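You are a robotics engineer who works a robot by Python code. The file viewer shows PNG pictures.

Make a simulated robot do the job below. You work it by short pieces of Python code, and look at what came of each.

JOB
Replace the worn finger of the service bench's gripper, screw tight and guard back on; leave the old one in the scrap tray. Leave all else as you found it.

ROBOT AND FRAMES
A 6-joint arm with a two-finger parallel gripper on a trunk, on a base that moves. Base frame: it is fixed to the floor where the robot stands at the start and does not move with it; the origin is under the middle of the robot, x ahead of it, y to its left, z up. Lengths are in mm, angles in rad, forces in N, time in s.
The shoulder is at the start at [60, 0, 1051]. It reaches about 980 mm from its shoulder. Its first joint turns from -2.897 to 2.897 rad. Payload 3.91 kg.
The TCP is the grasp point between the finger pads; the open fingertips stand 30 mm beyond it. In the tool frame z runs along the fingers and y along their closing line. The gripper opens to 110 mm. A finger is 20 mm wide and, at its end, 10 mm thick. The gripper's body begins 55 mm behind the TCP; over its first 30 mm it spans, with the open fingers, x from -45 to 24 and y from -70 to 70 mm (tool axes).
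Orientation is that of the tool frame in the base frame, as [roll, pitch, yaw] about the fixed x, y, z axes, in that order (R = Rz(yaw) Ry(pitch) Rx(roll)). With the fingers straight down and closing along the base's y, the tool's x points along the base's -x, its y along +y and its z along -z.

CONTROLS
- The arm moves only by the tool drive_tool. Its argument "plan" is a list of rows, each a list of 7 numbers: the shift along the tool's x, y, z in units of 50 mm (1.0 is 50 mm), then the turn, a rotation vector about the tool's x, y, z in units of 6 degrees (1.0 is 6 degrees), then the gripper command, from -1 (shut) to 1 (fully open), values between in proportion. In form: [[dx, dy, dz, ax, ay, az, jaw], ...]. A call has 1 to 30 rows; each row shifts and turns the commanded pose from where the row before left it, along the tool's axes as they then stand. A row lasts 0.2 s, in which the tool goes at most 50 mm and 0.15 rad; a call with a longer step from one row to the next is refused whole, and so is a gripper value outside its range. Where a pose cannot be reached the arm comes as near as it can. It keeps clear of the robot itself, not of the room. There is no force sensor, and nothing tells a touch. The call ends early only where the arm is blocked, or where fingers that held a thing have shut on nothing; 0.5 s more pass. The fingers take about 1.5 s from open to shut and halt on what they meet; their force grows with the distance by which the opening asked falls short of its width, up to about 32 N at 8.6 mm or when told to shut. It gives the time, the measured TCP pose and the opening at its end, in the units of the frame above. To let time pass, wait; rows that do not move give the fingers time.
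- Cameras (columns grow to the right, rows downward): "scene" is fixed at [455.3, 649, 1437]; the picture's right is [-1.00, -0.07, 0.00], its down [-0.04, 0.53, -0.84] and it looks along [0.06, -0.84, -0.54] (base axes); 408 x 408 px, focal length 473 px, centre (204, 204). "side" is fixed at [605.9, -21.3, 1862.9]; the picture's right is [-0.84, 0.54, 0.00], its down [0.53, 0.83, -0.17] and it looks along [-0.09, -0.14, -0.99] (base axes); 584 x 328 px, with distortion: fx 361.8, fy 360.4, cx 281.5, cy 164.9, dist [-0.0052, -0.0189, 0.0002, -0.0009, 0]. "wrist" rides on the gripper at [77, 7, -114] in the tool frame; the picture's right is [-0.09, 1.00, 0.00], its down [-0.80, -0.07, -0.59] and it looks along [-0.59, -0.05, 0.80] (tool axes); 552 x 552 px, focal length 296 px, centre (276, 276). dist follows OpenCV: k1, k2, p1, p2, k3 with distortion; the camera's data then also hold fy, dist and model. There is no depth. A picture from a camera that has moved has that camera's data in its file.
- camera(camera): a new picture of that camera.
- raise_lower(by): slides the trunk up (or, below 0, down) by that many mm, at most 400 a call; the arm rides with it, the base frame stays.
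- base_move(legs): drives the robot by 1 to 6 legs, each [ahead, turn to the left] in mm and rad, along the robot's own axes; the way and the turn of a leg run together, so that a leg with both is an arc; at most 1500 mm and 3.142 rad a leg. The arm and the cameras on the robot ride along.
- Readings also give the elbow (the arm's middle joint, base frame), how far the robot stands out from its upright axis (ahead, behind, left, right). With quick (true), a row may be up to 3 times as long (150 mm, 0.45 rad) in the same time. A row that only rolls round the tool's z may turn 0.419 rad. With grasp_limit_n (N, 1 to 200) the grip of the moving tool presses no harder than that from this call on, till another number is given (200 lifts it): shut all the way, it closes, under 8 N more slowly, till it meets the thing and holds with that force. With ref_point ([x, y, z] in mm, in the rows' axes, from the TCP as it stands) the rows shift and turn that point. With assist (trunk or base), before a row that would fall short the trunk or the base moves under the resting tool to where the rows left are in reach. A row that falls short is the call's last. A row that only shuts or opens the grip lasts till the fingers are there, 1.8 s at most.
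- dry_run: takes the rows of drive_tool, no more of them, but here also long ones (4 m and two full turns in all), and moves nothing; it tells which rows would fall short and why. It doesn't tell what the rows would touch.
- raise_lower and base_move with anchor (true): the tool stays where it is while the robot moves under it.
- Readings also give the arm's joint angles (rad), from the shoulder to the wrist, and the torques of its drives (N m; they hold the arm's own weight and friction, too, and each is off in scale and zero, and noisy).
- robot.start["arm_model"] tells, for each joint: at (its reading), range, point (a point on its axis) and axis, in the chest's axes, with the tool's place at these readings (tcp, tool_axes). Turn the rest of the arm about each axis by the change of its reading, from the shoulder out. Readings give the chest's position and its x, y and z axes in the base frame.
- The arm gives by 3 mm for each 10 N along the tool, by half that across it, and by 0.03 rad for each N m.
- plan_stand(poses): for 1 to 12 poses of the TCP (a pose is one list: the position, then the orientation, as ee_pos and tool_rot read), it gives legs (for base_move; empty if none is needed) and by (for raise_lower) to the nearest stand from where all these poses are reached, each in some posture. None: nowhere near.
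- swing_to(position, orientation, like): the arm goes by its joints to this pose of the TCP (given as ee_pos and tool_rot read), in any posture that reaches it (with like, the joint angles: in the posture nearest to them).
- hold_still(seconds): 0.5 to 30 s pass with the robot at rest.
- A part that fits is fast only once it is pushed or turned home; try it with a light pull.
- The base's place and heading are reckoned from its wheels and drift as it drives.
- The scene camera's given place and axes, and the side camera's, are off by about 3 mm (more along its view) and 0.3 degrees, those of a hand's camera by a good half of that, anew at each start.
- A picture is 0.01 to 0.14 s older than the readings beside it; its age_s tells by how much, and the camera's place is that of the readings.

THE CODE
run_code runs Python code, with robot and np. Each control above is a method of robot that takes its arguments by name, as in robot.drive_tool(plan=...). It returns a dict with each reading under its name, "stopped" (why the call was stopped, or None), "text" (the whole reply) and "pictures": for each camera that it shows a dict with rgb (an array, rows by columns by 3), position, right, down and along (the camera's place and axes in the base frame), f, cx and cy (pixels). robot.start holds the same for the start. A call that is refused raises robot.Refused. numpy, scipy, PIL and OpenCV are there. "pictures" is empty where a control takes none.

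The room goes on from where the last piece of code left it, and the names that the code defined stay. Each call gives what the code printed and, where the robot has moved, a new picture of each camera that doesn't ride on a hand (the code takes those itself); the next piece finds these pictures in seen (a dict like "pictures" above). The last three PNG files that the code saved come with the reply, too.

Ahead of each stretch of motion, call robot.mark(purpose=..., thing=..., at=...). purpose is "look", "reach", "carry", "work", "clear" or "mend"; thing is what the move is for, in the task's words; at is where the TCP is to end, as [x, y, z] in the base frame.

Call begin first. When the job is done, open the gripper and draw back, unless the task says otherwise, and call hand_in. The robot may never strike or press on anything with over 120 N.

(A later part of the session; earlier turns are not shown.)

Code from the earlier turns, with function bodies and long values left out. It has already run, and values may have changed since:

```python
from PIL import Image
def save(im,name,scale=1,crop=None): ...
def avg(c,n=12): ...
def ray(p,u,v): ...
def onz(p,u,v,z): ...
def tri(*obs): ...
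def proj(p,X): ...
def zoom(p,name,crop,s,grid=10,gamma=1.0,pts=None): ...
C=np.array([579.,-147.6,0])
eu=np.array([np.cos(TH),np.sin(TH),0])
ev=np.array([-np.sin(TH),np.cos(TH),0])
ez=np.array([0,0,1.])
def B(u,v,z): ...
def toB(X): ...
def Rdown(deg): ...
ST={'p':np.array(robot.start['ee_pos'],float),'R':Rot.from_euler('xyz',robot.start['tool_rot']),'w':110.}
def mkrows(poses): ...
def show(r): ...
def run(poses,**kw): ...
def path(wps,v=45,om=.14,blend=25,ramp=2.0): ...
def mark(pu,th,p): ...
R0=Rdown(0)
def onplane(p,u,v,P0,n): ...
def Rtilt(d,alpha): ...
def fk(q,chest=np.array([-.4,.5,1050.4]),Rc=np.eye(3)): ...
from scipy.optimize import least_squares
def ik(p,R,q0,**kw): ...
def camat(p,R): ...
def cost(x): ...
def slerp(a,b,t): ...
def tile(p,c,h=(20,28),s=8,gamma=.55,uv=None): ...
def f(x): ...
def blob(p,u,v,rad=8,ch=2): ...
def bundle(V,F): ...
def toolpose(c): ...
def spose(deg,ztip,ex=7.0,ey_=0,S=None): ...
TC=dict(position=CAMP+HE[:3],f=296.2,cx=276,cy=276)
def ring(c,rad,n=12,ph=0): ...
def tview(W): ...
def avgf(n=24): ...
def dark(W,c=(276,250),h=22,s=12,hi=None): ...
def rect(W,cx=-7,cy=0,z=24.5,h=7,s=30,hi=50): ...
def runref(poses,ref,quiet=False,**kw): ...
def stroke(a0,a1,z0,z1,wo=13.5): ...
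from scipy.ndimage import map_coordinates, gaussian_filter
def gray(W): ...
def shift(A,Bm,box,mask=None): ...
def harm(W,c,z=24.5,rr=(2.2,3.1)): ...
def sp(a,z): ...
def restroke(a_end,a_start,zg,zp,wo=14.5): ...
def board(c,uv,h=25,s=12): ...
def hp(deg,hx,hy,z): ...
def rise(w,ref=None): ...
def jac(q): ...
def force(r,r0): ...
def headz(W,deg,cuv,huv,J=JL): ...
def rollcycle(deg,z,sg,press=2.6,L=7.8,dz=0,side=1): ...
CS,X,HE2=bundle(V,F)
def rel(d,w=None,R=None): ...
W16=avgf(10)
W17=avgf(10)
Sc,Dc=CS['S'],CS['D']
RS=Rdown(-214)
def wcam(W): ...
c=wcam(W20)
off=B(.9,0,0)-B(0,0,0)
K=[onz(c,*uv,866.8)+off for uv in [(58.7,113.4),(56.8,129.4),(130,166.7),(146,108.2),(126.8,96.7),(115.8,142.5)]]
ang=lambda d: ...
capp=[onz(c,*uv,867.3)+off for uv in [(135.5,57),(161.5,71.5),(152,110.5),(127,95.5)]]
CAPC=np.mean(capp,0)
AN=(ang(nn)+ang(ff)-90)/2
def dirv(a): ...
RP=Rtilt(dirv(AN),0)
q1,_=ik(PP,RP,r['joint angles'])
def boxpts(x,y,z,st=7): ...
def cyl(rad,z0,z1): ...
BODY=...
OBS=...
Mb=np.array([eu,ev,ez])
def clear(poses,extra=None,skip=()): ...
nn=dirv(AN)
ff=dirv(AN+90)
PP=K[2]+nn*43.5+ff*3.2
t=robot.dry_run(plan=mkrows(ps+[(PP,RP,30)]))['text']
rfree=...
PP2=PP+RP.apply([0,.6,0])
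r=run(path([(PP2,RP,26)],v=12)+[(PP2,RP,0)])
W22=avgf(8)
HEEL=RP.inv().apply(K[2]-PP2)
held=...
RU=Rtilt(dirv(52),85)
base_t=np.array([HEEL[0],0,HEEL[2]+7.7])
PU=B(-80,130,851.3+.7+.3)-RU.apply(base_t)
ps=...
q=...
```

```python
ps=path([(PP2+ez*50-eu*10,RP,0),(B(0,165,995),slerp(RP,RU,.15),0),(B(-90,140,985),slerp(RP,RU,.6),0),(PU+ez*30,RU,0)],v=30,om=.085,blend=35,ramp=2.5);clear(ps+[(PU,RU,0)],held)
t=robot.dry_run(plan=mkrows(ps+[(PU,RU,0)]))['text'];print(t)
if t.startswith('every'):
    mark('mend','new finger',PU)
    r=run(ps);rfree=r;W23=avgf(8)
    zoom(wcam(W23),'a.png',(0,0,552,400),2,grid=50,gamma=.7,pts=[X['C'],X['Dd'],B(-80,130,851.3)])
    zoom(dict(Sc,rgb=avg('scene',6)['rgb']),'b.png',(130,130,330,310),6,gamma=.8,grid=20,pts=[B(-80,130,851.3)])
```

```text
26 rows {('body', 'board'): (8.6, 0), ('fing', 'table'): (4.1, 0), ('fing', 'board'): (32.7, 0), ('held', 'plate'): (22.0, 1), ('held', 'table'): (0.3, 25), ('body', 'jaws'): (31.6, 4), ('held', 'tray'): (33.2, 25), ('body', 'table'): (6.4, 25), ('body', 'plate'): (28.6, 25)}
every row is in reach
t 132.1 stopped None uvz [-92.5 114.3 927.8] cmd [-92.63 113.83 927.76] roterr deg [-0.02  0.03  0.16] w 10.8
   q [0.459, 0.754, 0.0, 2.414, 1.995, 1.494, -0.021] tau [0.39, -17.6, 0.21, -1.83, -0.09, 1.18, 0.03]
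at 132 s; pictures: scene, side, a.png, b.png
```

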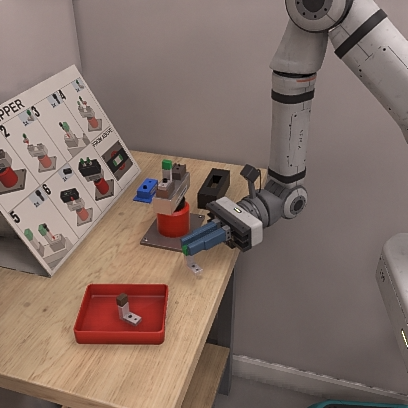

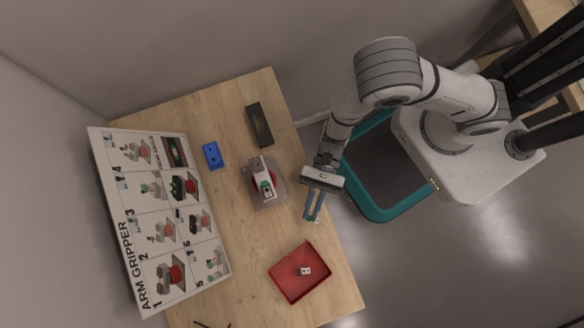

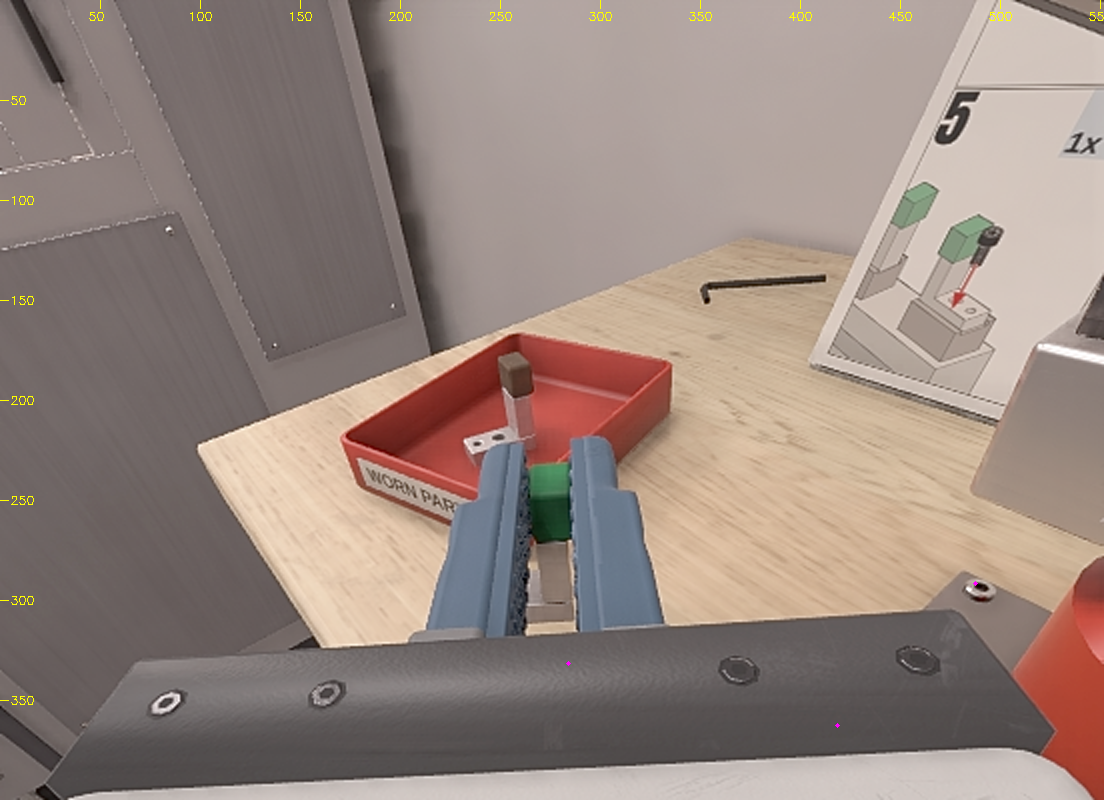

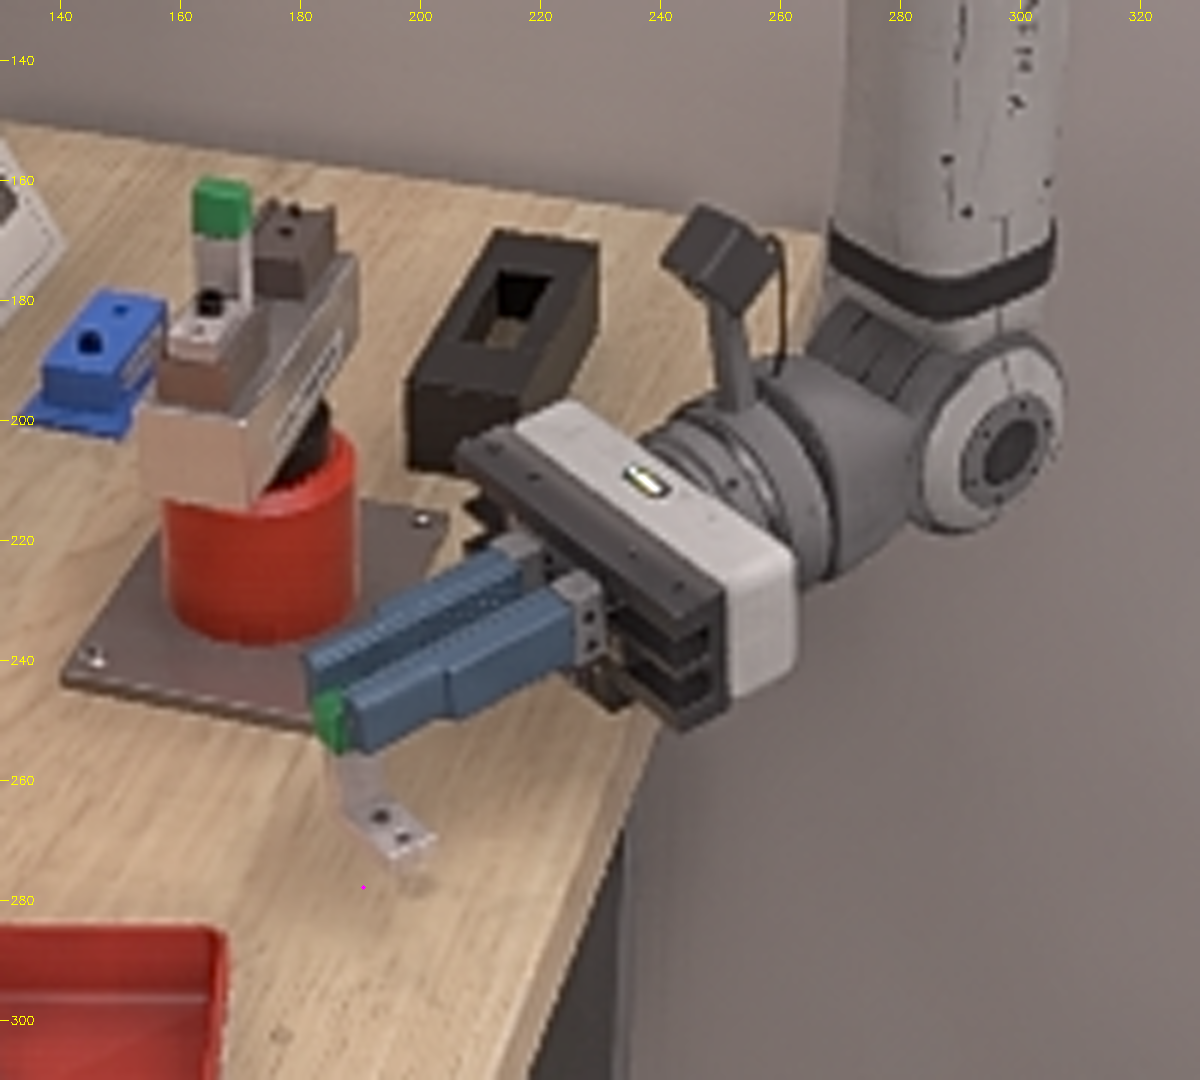

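```python
RU=Rtilt(dirv(52),86);PU=B(-80,130,851.3+.3)-RU.apply(base_t)
r=run(path([(PU,RU,0)],v=8));print(force(r,rfree));W24=avgf(8)
zoom(wcam(W24),'a.png',(200,190,552,340),4,grid=20,gamma=.7,pts=[X['C'],X['Dd']])
zoom(dict(Sc,rgb=avg('scene',6)['rgb']),'b.png',(160,220,280,300),9,gamma=.8,grid=20,pts=[B(-80,130,851.3)])
```

```text
t 133.8 stopped None uvz [-92.17 114.17 897.1 ] cmd [-93.12 113.21 896.7 ] roterr deg [-0.1   0.12 -0.01] w 10.8
   q [0.463, 0.86, 0.0, 2.379, 1.993, 1.545, -0.091] tau [0.44, -17.87, 0.13, -0.99, -0.11, 1.24, -0.03]
[-2.1 -1.7  0.4]
at 134 s; pictures: scene, side, a.png, b.png
```

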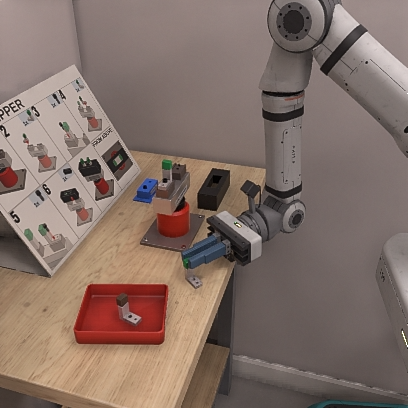

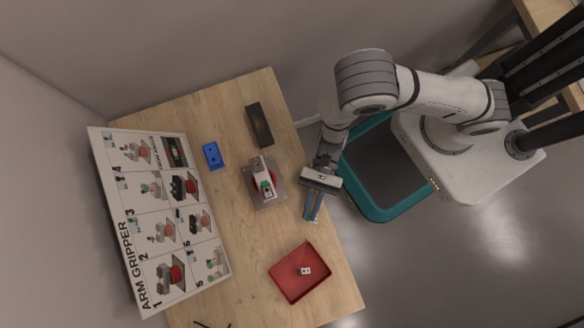

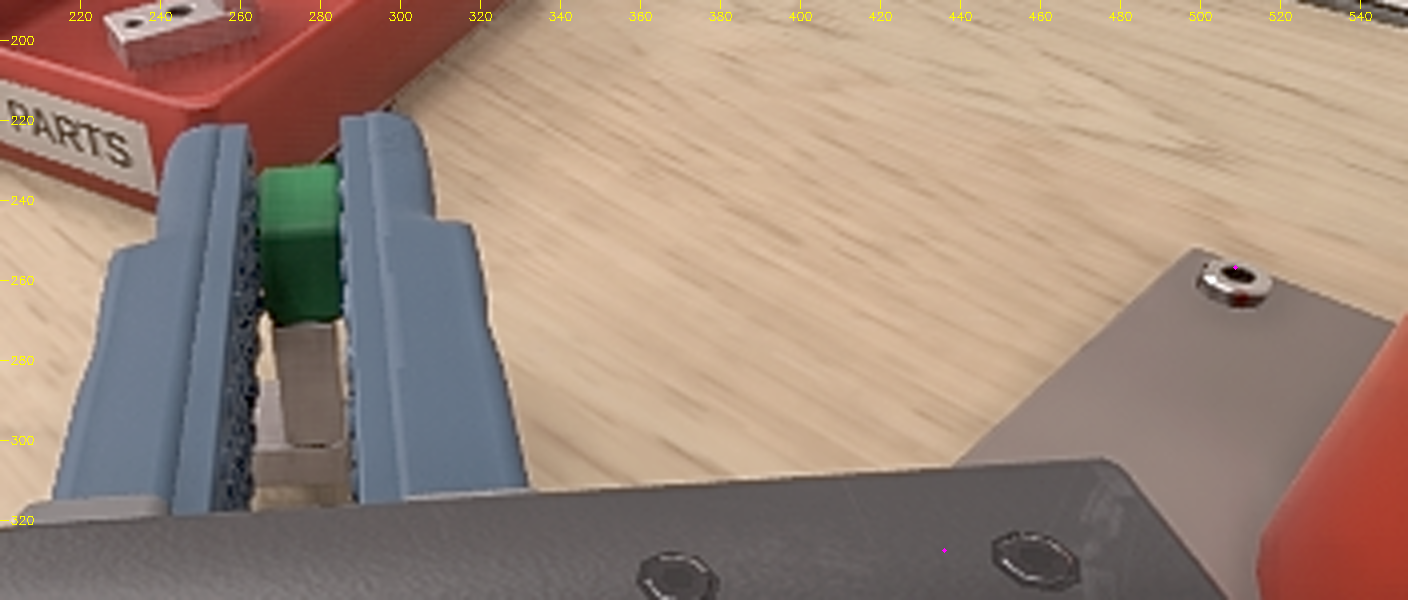

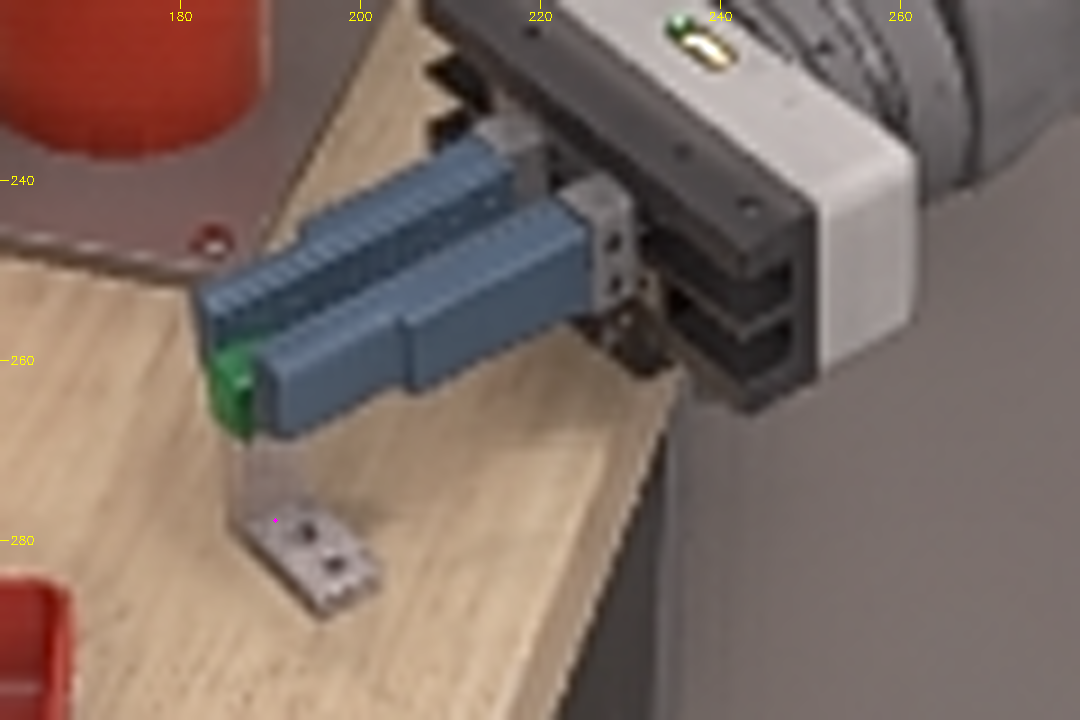

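```python
rfree=r
r=run([(ST['p']-ez*1,RU,0),(ST['p']-ez*1.8,RU,0)]);Fz=force(r,rfree);print(Fz)
if Fz[2]>-.7:
    r=run([(ST['p']-ez*1.2,RU,0)]);Fz=force(r,rfree);print(Fz)
if Fz[2]<=-.7:
    r=run([(ST['p'],RU,32)]);W25=avgf(8)
    zoom(wcam(W25),'a.png',(200,190,350,340),7,grid=20,gamma=.7)
```

```text
t 134.3 stopped None uvz [-92.24 114.05 897.  ] cmd [-93.12 113.21 894.9 ] roterr deg [ 0.01  0.17 -0.04] w 10.8
   q [0.463, 0.862, 0.0, 2.379, 1.993, 1.545, -0.091] tau [0.02, -16.78, 0.21, -0.86, -0.05, 0.53, -0.05]
[ 0.7  1.  -3.1]
t 135.1 stopped None uvz [-92.4  113.81 894.6 ] cmd [-93.12 113.21 894.9 ] roterr deg [ 0.07  0.29 -0.03] w 31.9
   q [0.463, 0.867, 0.0, 2.377, 1.993, 1.548, -0.094] tau [-0.16, -18.79, 0.27, -0.54, -0.07, 1.15, 0.02]
at 135 s; pictures: scene, side, a.png
```

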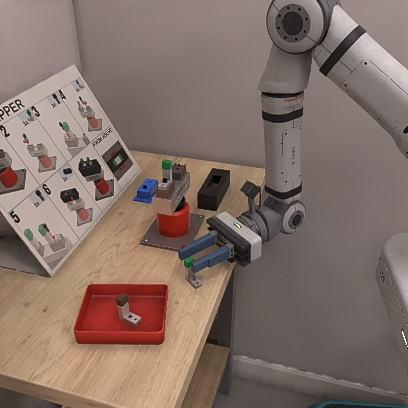

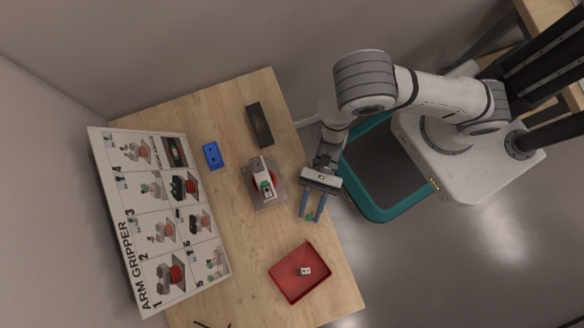

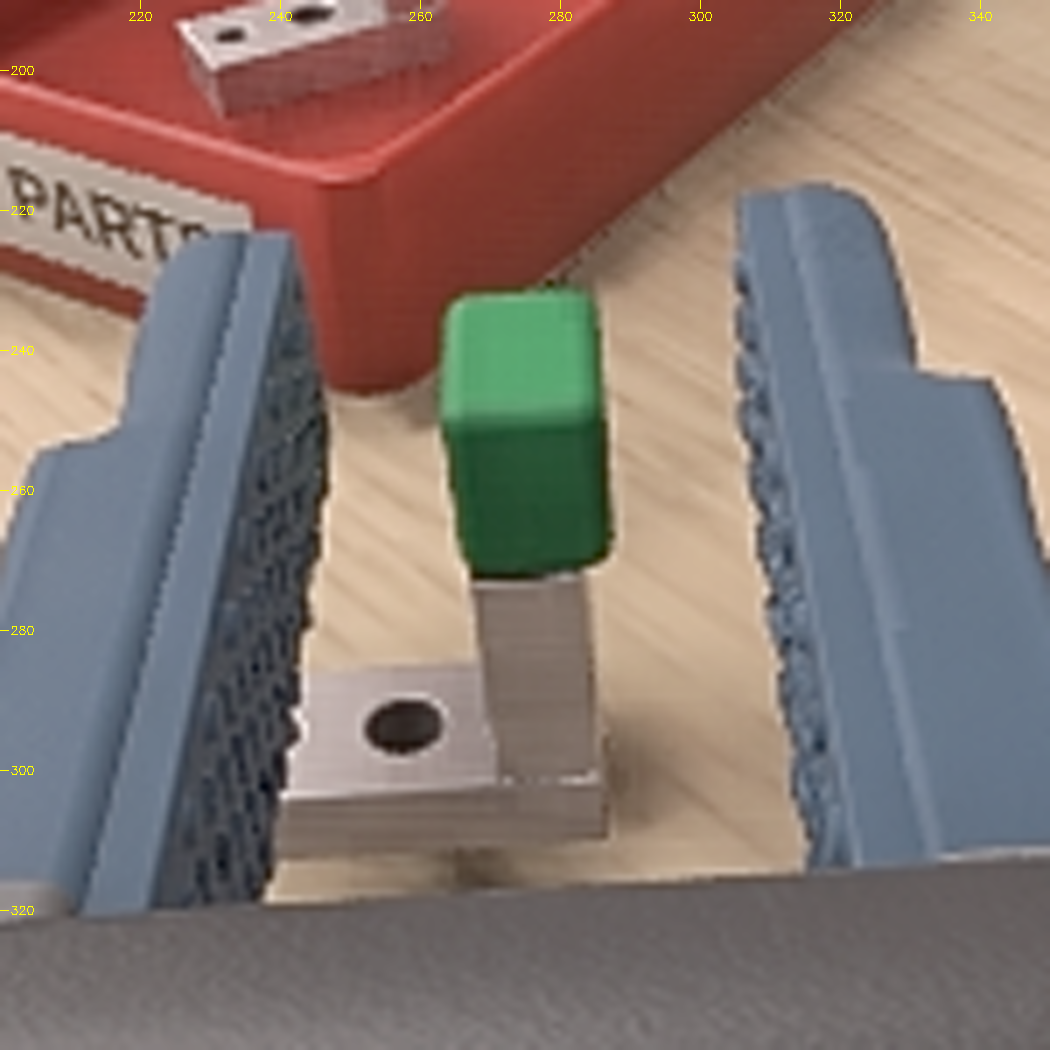

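```python
c=wcam(W25);print(toB(onz(c,257.7,293.7,858.7)),toB(onz(c,274.5,240,897)))
RS=Rdown(-128);SP=B(-79.6,131,902.5)
ps=path([(ST['p']+ez*50,RU,34),(SP+ez*75,slerp(RU,RS,.85),38),(SP+ez*42,RS,38)],v=22,om=.11,blend=20,ramp=2.5);clear(ps+[(SP,RS,38)])
q=r['joint angles']
for p_,R_,_ in ps: q,cst=ik(p_,R_,q);print(q,toB(p_+R_.apply([-10,0,30])))
t=robot.dry_run(plan=mkrows(ps+[(SP,RS,38)]))['text'];print(t)
if t.startswith('every'):
    mark('mend','new finger',SP)
    r=run(ps);rfree=r;W26=avgf(8)
    zoom(tview(W26),'a.png',(225,130,325,270),7,gamma=.7)
```

```text
[-91.35 138.27 858.7 ] [-81.6  128.63 897.  ]
24 rows {('body', 'plate'): (27.4, 0), ('body', 'table'): (4.0, 0), ('fing', 'tray'): (22.8, 23), ('fing', 'table'): (21.2, 23), ('body', 'column'): (22.1, 5), ('body', 'fixture'): (18.2, 8), ('body', 'jaws'): (16.2, 10), ('body', 'good'): (24.2, 11)}
[ 0.46  0.85  0.    2.38  1.99  1.54 -0.08] [-75.12 136.24 887.15]
[ 0.46  0.81  0.    2.39  1.99  1.53 -0.06] [-75.12 136.24 900.13]
[ 0.47  0.74  0.    2.41  1.97  1.49 -0.02] [-75.26 136.55 919.6 ]
[ 0.47  0.68  0.    2.39  1.9   1.4  -0.01] [-75.79 137.61 926.26]
[0.47 0.63 0.   2.36 1.82 1.32 0.01] [-76.29 138.43 929.4 ]
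[0.46 0.59 0.   2.34 1.74 1.24 0.03] [-76.74 139.01 931.38]
[0.45 0.56 0.   2.31 1.66 1.18 0.06] [-77.14 139.36 932.76]
[0.44 0.52 0.   2.28 1.57 1.11 0.09] [-77.46 139.49 933.76]
[0.42 0.5  0.   2.25 1.48 1.05 0.13] [-77.69 139.4  934.53]
[0.4  0.47 0.   2.22 1.39 1.   0.17] [-77.82 139.12 935.17]
[0.38 0.45 0.   2.19 1.29 0.96 0.22] [-77.84 138.65 935.81]
[0.35 0.43 0.   2.17 1.18 0.91 0.27] [-77.74 138.02 936.58]
[0.32 0.41 0.   2.14 1.07 0.88 0.32] [-77.52 137.23 937.35]
[0.29 0.4  0.   2.11 0.95 0.85 0.38] [-77.17 136.3  938.06]
[0.26 0.39 0.   2.09 0.84 0.82 0.45] [-76.7  135.26 938.68]
[0.22 0.38 0.   2.06 0.71 0.81 0.51] [-76.1  134.11 939.14]
[0.18 0.37 0.   2.04 0.59 0.79 0.58] [-75.38 132.87 939.32]
[0.15 0.37 0.   2.02 0.47 0.78 0.64] [-74.56 131.56 938.99]
[0.11 0.37 0.   2.01 0.34 0.77 0.7 ] [-73.66 130.15 937.68]
[0.07 0.38 0.   2.   0.22 0.76 0.76] [-72.8  128.53 933.6 ]
[0.04 0.4  0.   2.   0.1  0.74 0.82] [-72.25 126.51 923.34]
[0.01 0.41 0.   2.   0.03 0.73 0.86] [-71.86 125.26 916.7 ]
[0.01 0.42 0.   2.   0.   0.73 0.87] [-71.72 124.84 914.5 ]
every row is in reach
t 140.0 stopped None uvz [-79.86 132.24 946.5 ] cmd [-79.6 131.  944.5] roterr deg [-0.15  0.06 -0.12] w 37.8
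   q [0.005, 0.412, 0.0, 2.002, 0.003, 0.726, 0.869] tau [-0.34, -16.57, 0.21, -6.7, -0.03, -0.08, 0.03]
at 140 s; pictures: scene, side, a.png
```

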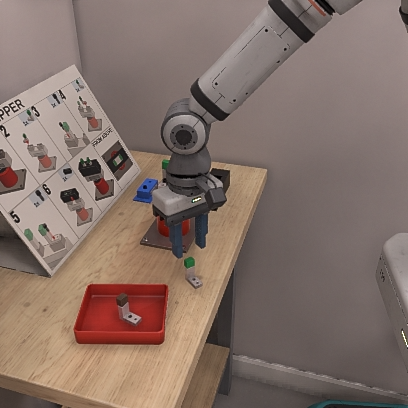

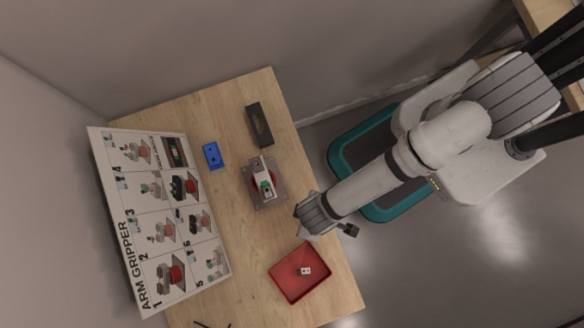

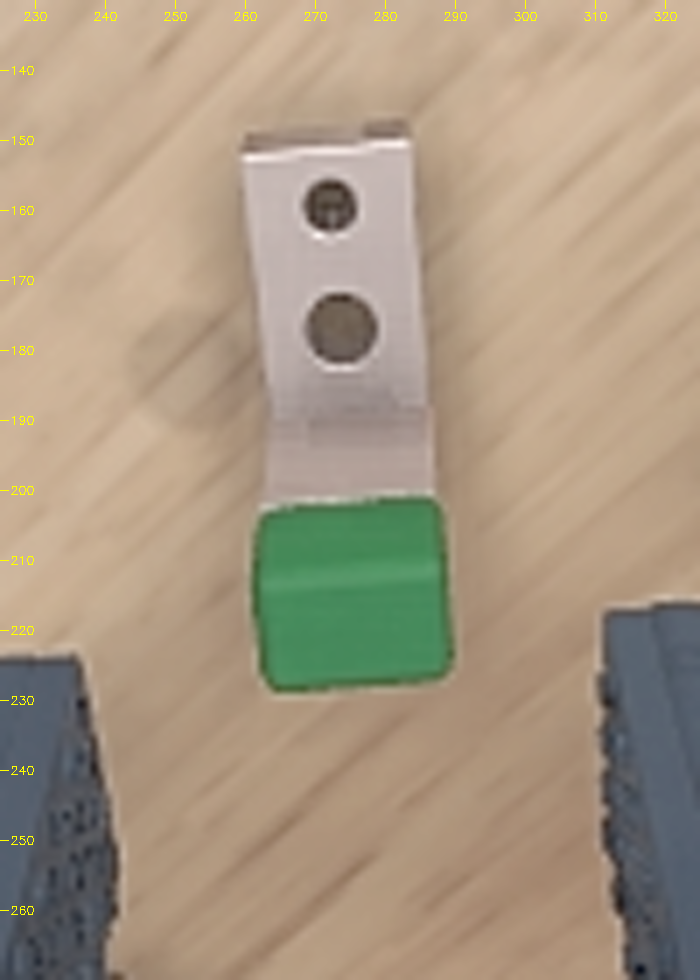

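```python
ref=[onz(TC,*uv,43.8) for uv in [(271.4,184.3),(273.6,204.5)]];print(ref)
zt=toB(W26['position'])[2]-113.9-858.7;now=[onz(TC,*uv,zt) for uv in [(272.2,159.3),(273.7,176.8)]];print(zt,now)
d=now[1]-ref[1];print(d)
G2=ST['p']+RS.apply([d[0],d[1],0]);G2[2]=902.0
mark('reach','new finger',G2)
r=run(path([(G2,RS,30)],v=12)+[(G2,RS,0)]);W27=avgf(8)
Image.fromarray(np.hstack([tile(w,(272,220),(42,65),7,.6) for w in (W17,W27)])).save('b.png')
```

```text
[array([23.83, -0.22, 43.8 ]), array([12.3 , -0.11, 43.8 ])]
86.49999999999989 [array([25.32, -0.1 , 86.5 ]), array([13.92, -0.18, 86.5 ])]
[ 1.63 -0.07 42.7 ]
t 142.2 stopped None uvz [-80.79 131.83 902.  ] cmd [-80.93 131.95 902.  ] roterr deg [-0.15  0.06 -0.12] w 16.1
   q [0.003, 0.49, 0.0, 2.03, 0.003, 0.62, 0.871] tau [-0.13, -17.63, 0.19, -6.26, 0.04, 0.04, 0.01]
at 142 s; pictures: scene, side, b.png
```

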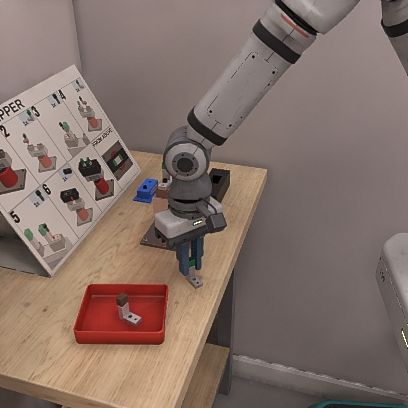

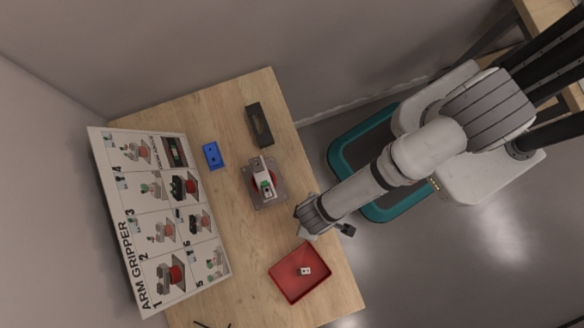

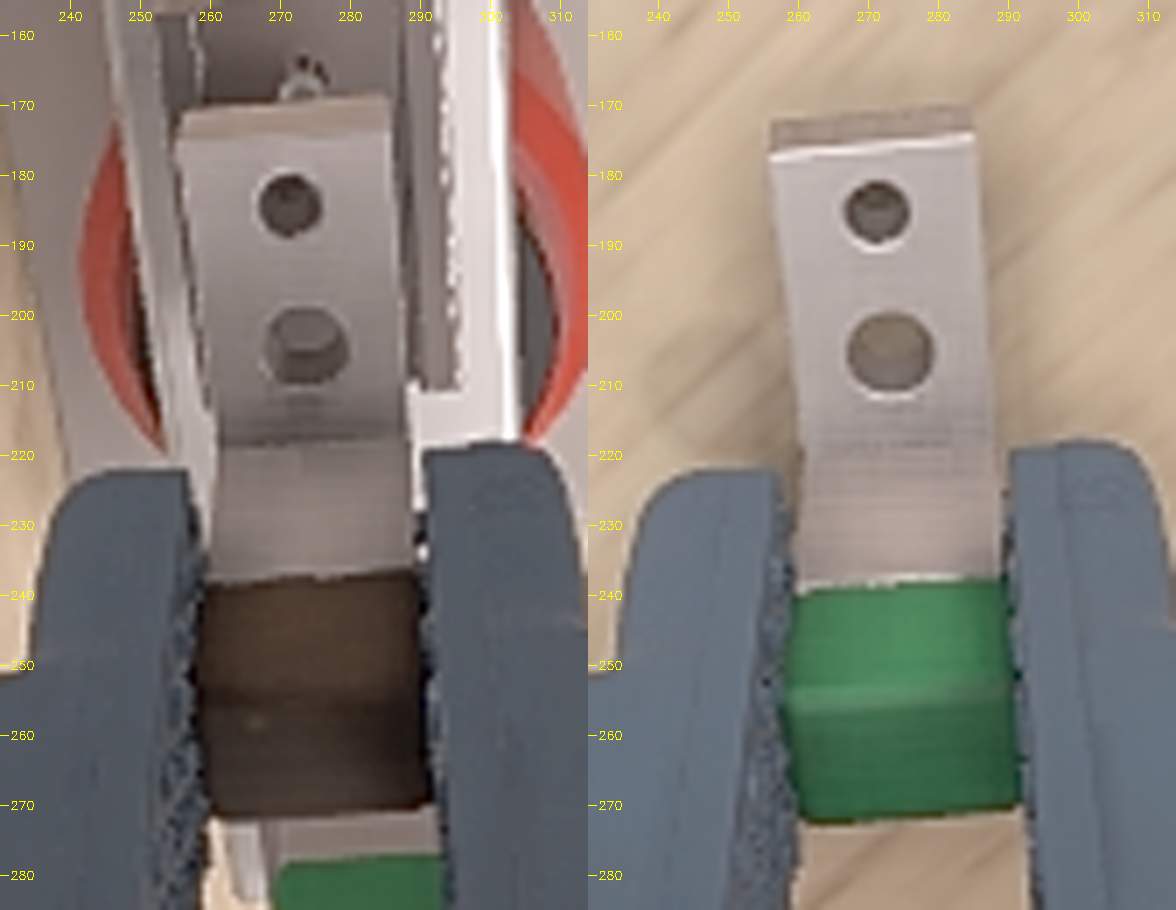

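```python
held=np.vstack([boxpts((-6,5),(-8,8),(5,51),4),boxpts((-4,30),(-8,8),(43.5,51),4)])
T=B(-.6,-22.3,1042)
ps=path([(B(-95,115,1010),slerp(RS,R0,.18),0),(B(-55,0,1085),slerp(RS,R0,.8),0),(T+ez*28,R0,0),(T,R0,0)],v=35,om=.14,blend=35,ramp=3);clear(ps,held)
t=robot.dry_run(plan=mkrows(ps))['text'];print(t)
if t.startswith('every'):
    mark('carry','new finger',T-ez*10)
    r=run(ps);rfree=r;W28=avgf(10)
    Image.fromarray(np.hstack([tile(w,(272,190),(36,55),8,.6) for w in (W16,W28,W17)])).save('b.png')
```

```text
20 rows {('fing', 'tray'): (33.2, 0), ('fing', 'table'): (22.6, 0), ('held', 'tray'): (32.9, 0), ('held', 'table'): (1.6, 0), ('fing', 'good'): (26.2, 17), ('held', 'good'): (24.1, 16), ('held', 'jaws'): (0.0, 19), ('fing', 'jaws'): (17.0, 19), ('held', 'fixture'): (19.0, 19)}
every row is in reach
t 146.9 stopped None uvz [  -0.81  -22.4  1041.7 ] cmd [  -0.6  -22.3 1042. ] roterr deg [ 0.03 -0.29 -0.01] w 16.1
   q [0.321, 0.431, 0.0, 1.66, 0.007, 1.051, -1.679] tau [0.19, -18.21, 0.21, -9.08, 0.09, 0.09, -0.04]
at 147 s; pictures: scene, side, b.png
```

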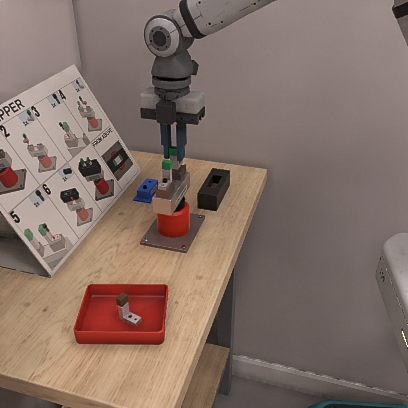

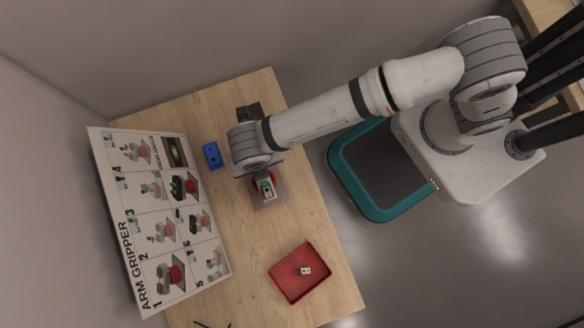

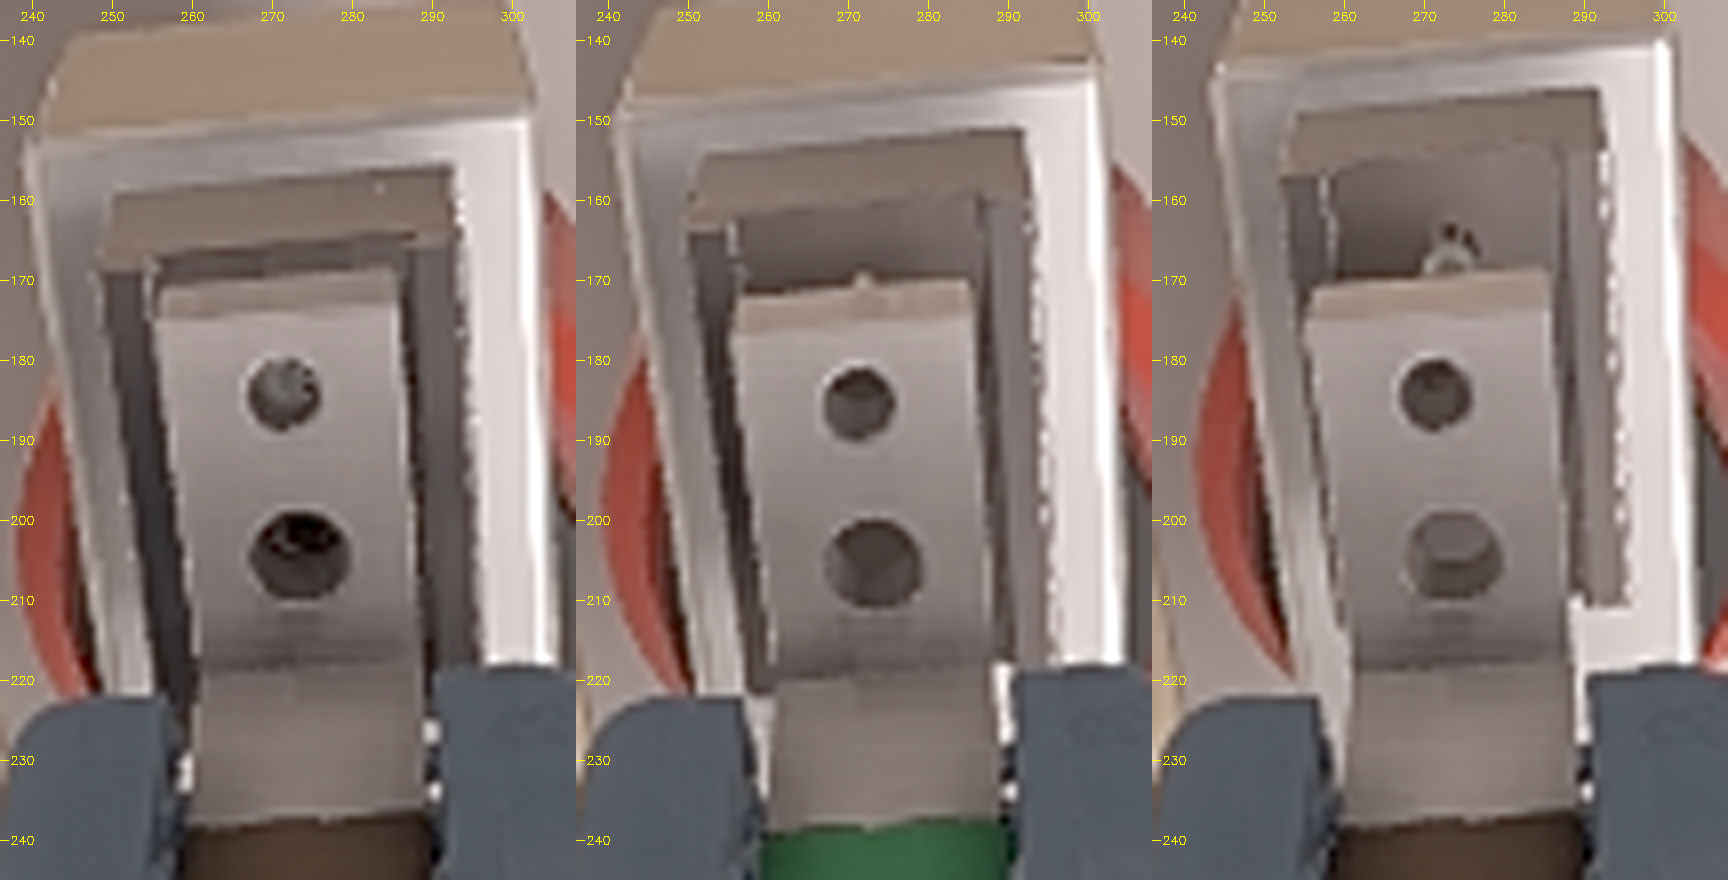

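```python
def reg(A,Bm,patches,x0):
    """shift of the scene in tool axes from picture A to B; patches: (box, tool z of that surface in A)"""
    pre=lambda W:(lambda a:a-gaussian_filter(a,3))(gaussian_filter(np.sqrt(np.maximum(gray(W),0)),.9))
    a,b=pre(A),pre(Bm);Ps=[];va=[]
    for box,z in patches:
        yy,xx=np.mgrid[box[1]:box[3],box[0]:box[2]];u=(xx.ravel()+.5-276)/296.2;v=(yy.ravel()+.5-276)/296.2
        d=TC['along']+u[:,None]*TC['right']+v[:,None]*TC['down'];Ps.append(TC['position']+d*((z-TC['position'][2])/d[:,2])[:,None]);va.append(a[yy,xx].ravel())
    Ps=np.vstack(Ps);va=np.concatenate(va)
    def f(x):
        uv=proj(TC,Ps+x[:3])-.5;return map_coordinates(b,[uv[:,1],uv[:,0]],order=3)*x[3]-va
    return least_squares(f,[*x0,1],diff_step=None).x[:3]
PJ=[((236,143,308,157),60),((244,157,298,166),49)]
print(reg(W16,W28,PJ,(0.1,0.1,10)),reg(W16,W17,PJ,(.1,.5,22)),shift(W17,W28,(262,176,283,214)))
print([onz(TC,*uv,48.6) for uv in [(248.7,169),(293,165.5)]],[onz(TC,*uv,58.4) for uv in [(250,164.3),(292.8,160.6)]])
print([onz(TC,*uv,43.8) for uv in [(255.3,175),(286,172.5)]],[onz(TC,*uv,43.4) for uv in [(255.6,176.6),(285.7,174)]])
```

```text
[0.11 0.15 9.48] [ 0.09  0.61 21.31] [-0.03  1.04]
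[array([ 31.53, -11.79,  48.6 ]), array([31.25, 12.04, 48.6 ])] [array([ 31.2 , -11.83,  58.4 ]), array([31.08, 12.37, 58.4 ])]
[array([29.53, -8.2 , 43.8 ]), array([29.4 ,  8.04, 43.8 ])] [array([28.81, -8.11, 43.4 ]), array([28.76,  7.83, 43.4 ])]
at 147 s; pictures: none, as the robot has not moved
```

```python
mark('work','new finger',ST['p']-ez*11)
r=run([rel([.45,.15,z]) for z in (1.5,3,4.5,6,7.5,9,10.2,11)]);print(force(r,rfree));W29=avgf(10)
print(reg(W16,W29,PJ,(0.1,0.1,0.2)),shift(W28,W29,(262,176,283,214)))
Image.fromarray(np.hstack([tile(w,(272,190),(36,55),8,.6) for w in (W16,W29)])).save('b.png')
```

```text
t 148.8 stopped None uvz [  -0.21  -22.78 1037.9 ] cmd [  -0.75  -22.75 1031.  ] roterr deg [0.38 0.23 0.04] w 16.2
   q [0.316, 0.436, 0.0, 1.665, -0.002, 1.035, -1.67] tau [1.36, -10.46, 0.17, -3.29, -0.29, -0.34, 0.0]
[  0.9  -2.1 -17.1]
[2.08 0.35 0.6 ] [ 0.06 -0.77]
at 149 s; pictures: scene, side, b.png
```

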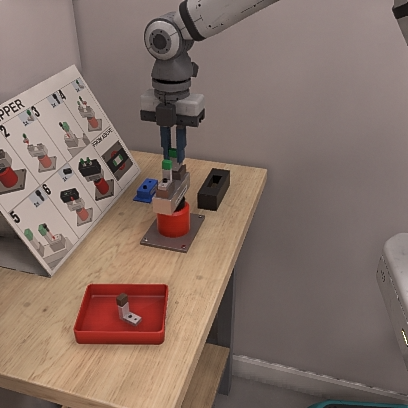

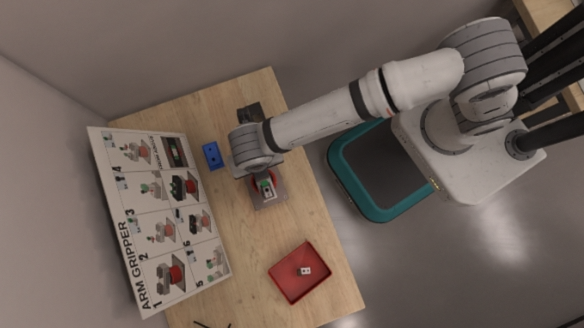

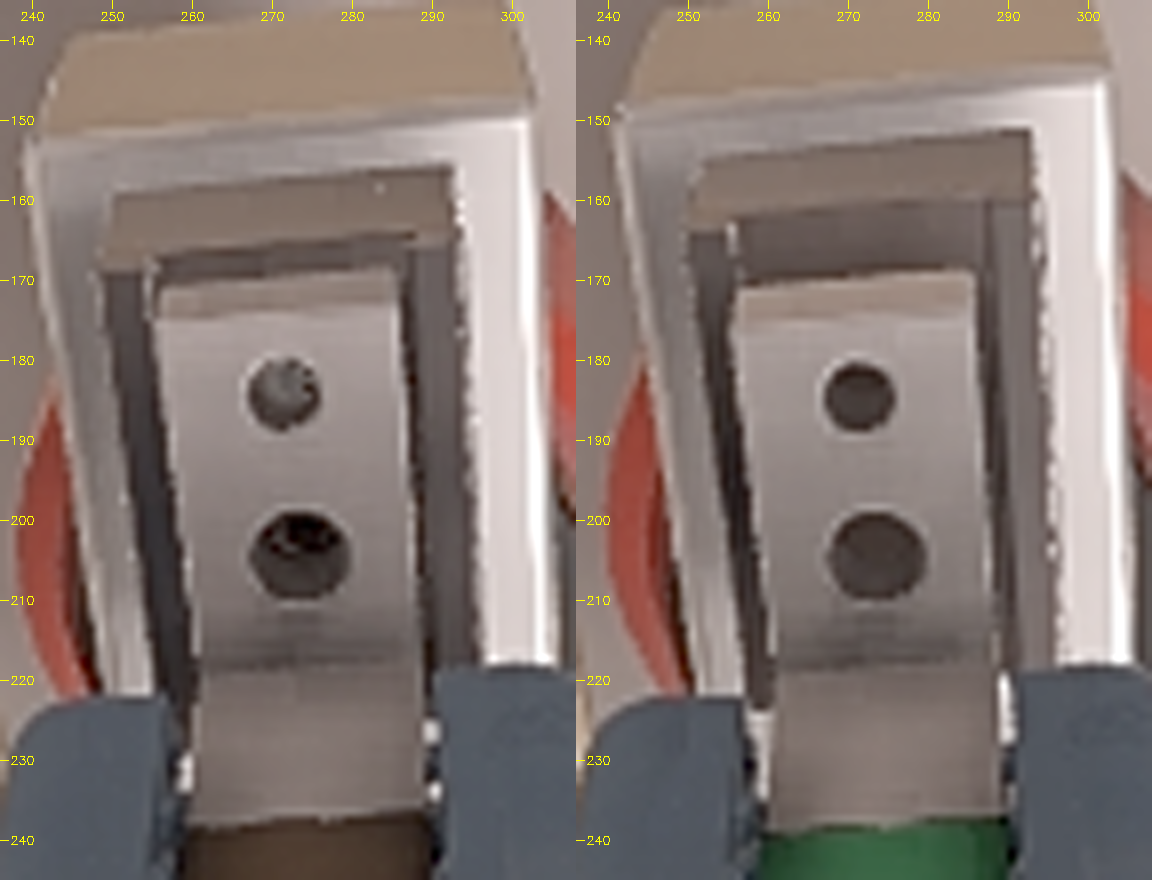

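```python
d=reg(W16,W29,PJ,(1.1,0.4,5.5));print(d,[onz(TC,*uv,54.2) for uv in [(250,164.2),(293.3,160.2)]])
print('cap',shift(W28,W29,(262,232,288,275)),'foot',shift(W28,W29,(262,176,283,214)))
mark('mend','new finger',ST['p'])
r=run([rel([0,0,-4]),rel([0.3,0.1,-7.2]),rel([.8,.3,-7.4])]);print(force(r,rfree));W30=avgf(10)
print(reg(W16,W30,PJ,(.3,0.1,6)),shift(W17,W30,(262,176,283,214)),shift(W28,W30,(262,232,288,275)))
Image.fromarray(np.hstack([tile(w,(272,190),(36,55),8,.6) for w in (W16,W30)])).save('b.png')
```

```text
[0.93 0.5  5.34] [array([ 32.41, -11.36,  54.2 ]), array([32.43, 12.53, 54.2 ])]
cap [0.33 0.2 ] foot [ 0.06 -0.77]
t 149.7 stopped None uvz [  -1.12  -22.36 1038.6 ] cmd [  -1.05  -23.55 1038.4 ] roterr deg [ 0.02 -0.29 -0.13] w 16.1
   q [0.321, 0.435, 0.0, 1.667, 0.007, 1.042, -1.681] tau [-0.03, -18.93, 0.21, -8.76, -0.03, 0.01, 0.0]
[-0.1 -0.3 -0.1]
[-0.06 -0.56  4.34] [0.01 0.08] [0.14 0.29]
at 150 s; pictures: scene, side, b.png
```

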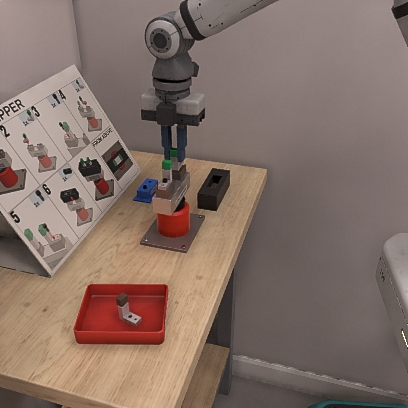

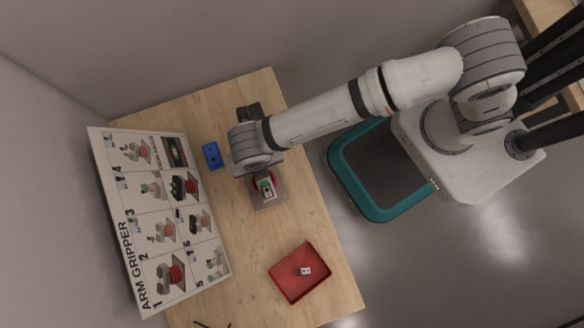

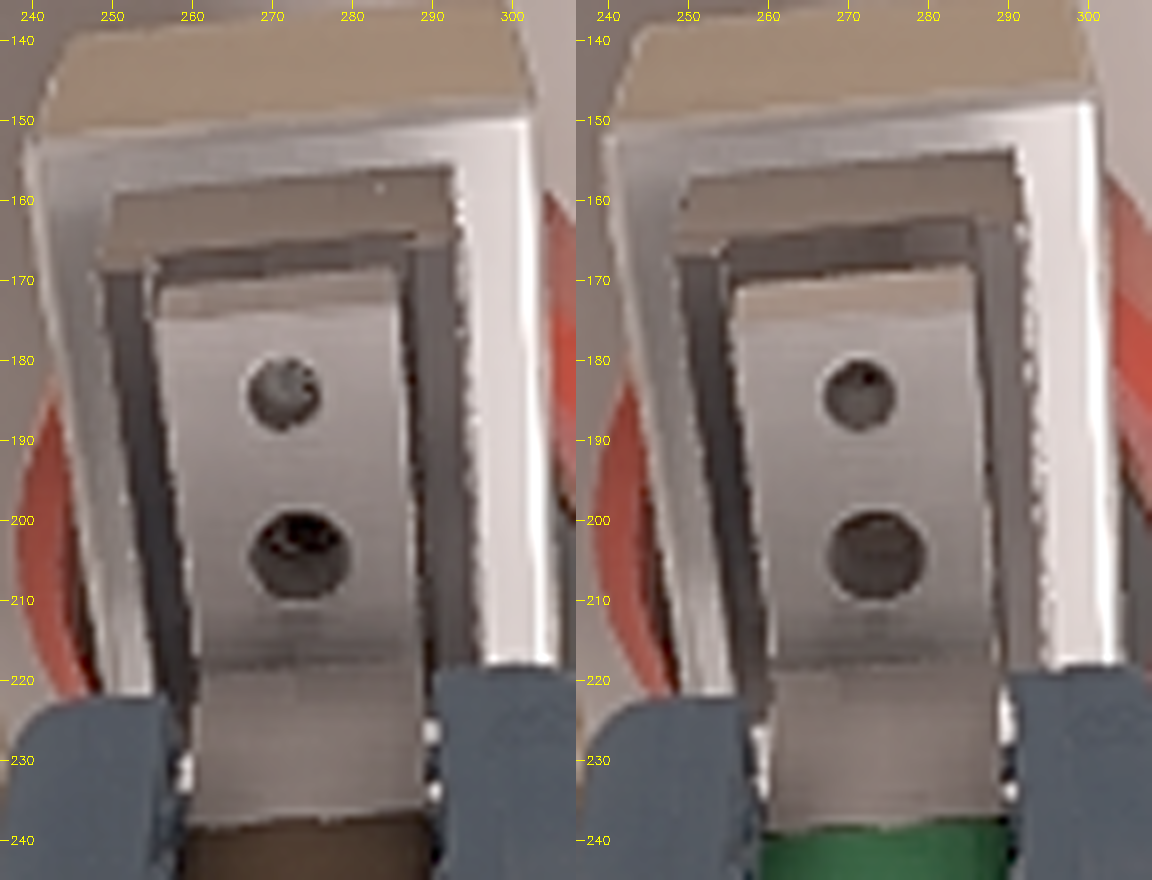

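```python
mark('work','new finger',ST['p']-ez*7)
r=run([rel([0,-.3,z]) for z in (1,2,3,4)]);print(force(r,rfree));W30=avgf(10)
print(reg(W16,W30,PJ,(.1,0.1,1)),reg(W16,W30,PJ,(.1,0.1,4)),shift(W17,W30,(262,176,283,214)))
Image.fromarray(np.hstack([tile(w,(272,190),(36,55),8,.6) for w in (W16,W30)])).save('b.png')
```

```text
t 150.6 stopped None uvz [  -0.4   -23.33 1034.9 ] cmd [  -0.75  -23.55 1034.4 ] roterr deg [ 0.02 -0.34  0.1 ] w 16.1
   q [0.321, 0.438, 0.0, 1.669, 0.007, 1.035, -1.681] tau [0.07, -18.31, 0.13, -8.72, 0.01, 0.02, -0.02]
[ 0.  -0.2 -0.7]
[ 0.07 -0.07  1.06] [-0.32 -0.03  2.62] [0.03 0.08]
at 151 s; pictures: scene, side, b.png
```

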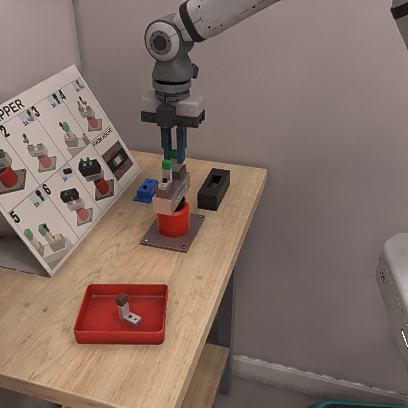

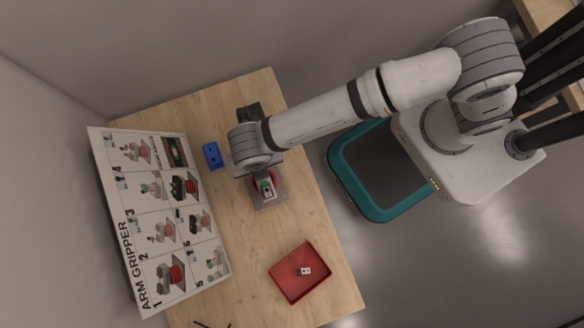

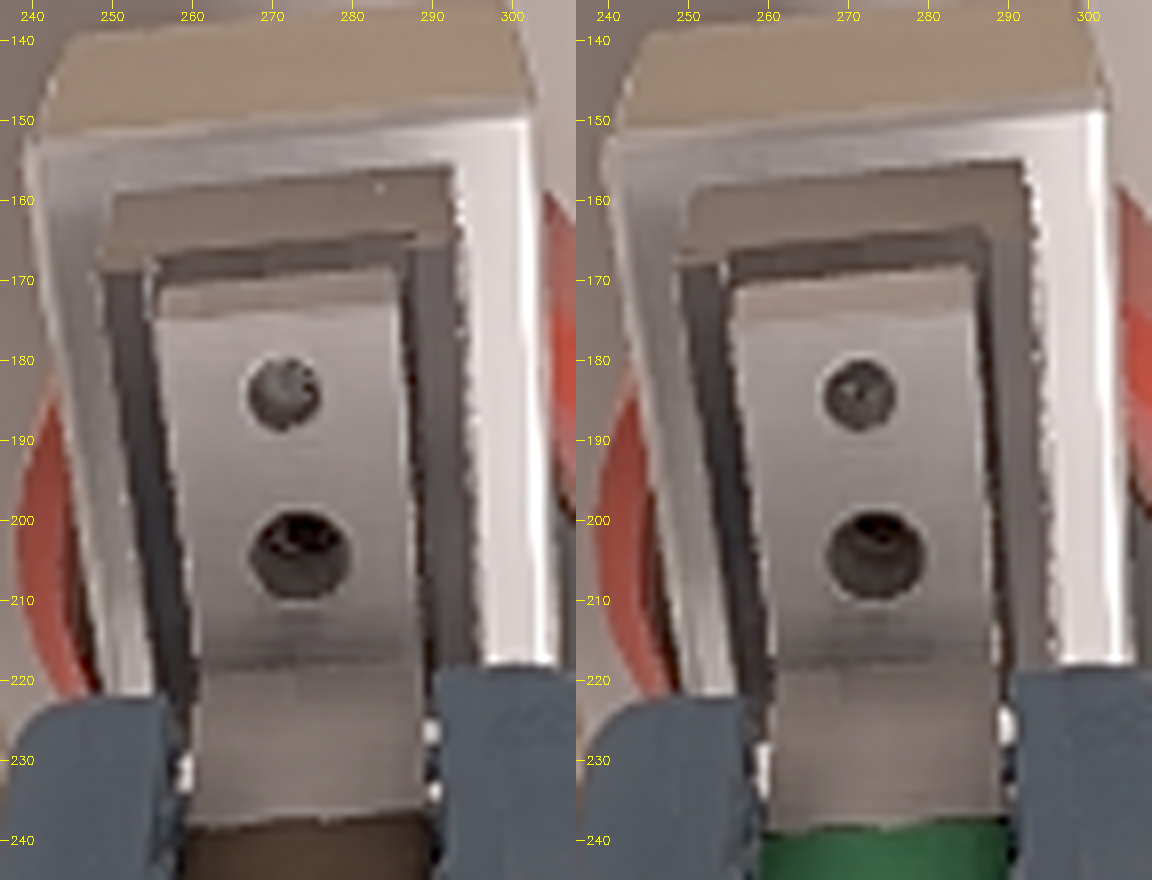

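```python
r=run([rel([0,0,z]) for z in (1.5,3,4.3,5.2)]);print(force(r,rfree));W31=avgf(10)
print(reg(W16,W31,PJ,(.1,0.1,.1)),shift(W17,W31,(262,176,283,214)))
Image.fromarray(np.hstack([tile(w,(272,190),(36,55),8,.6) for w in (W16,W31)])).save('b.png')
```

```text
t 151.5 stopped None uvz [   0.15  -23.52 1032.3 ] cmd [  -0.75  -23.55 1029.2 ] roterr deg [ 0.15 -0.29 -0.01] w 16.1
   q [0.321, 0.442, 0.0, 1.672, 0.007, 1.028, -1.681] tau [0.01, -14.86, 0.1, -6.45, 0.1, -0.18, -0.04]
[ 0.7  0.1 -7.8]
[-0.23 -0.2   0.04] [0.06 0.17]
at 152 s; pictures: scene, side, b.png
```

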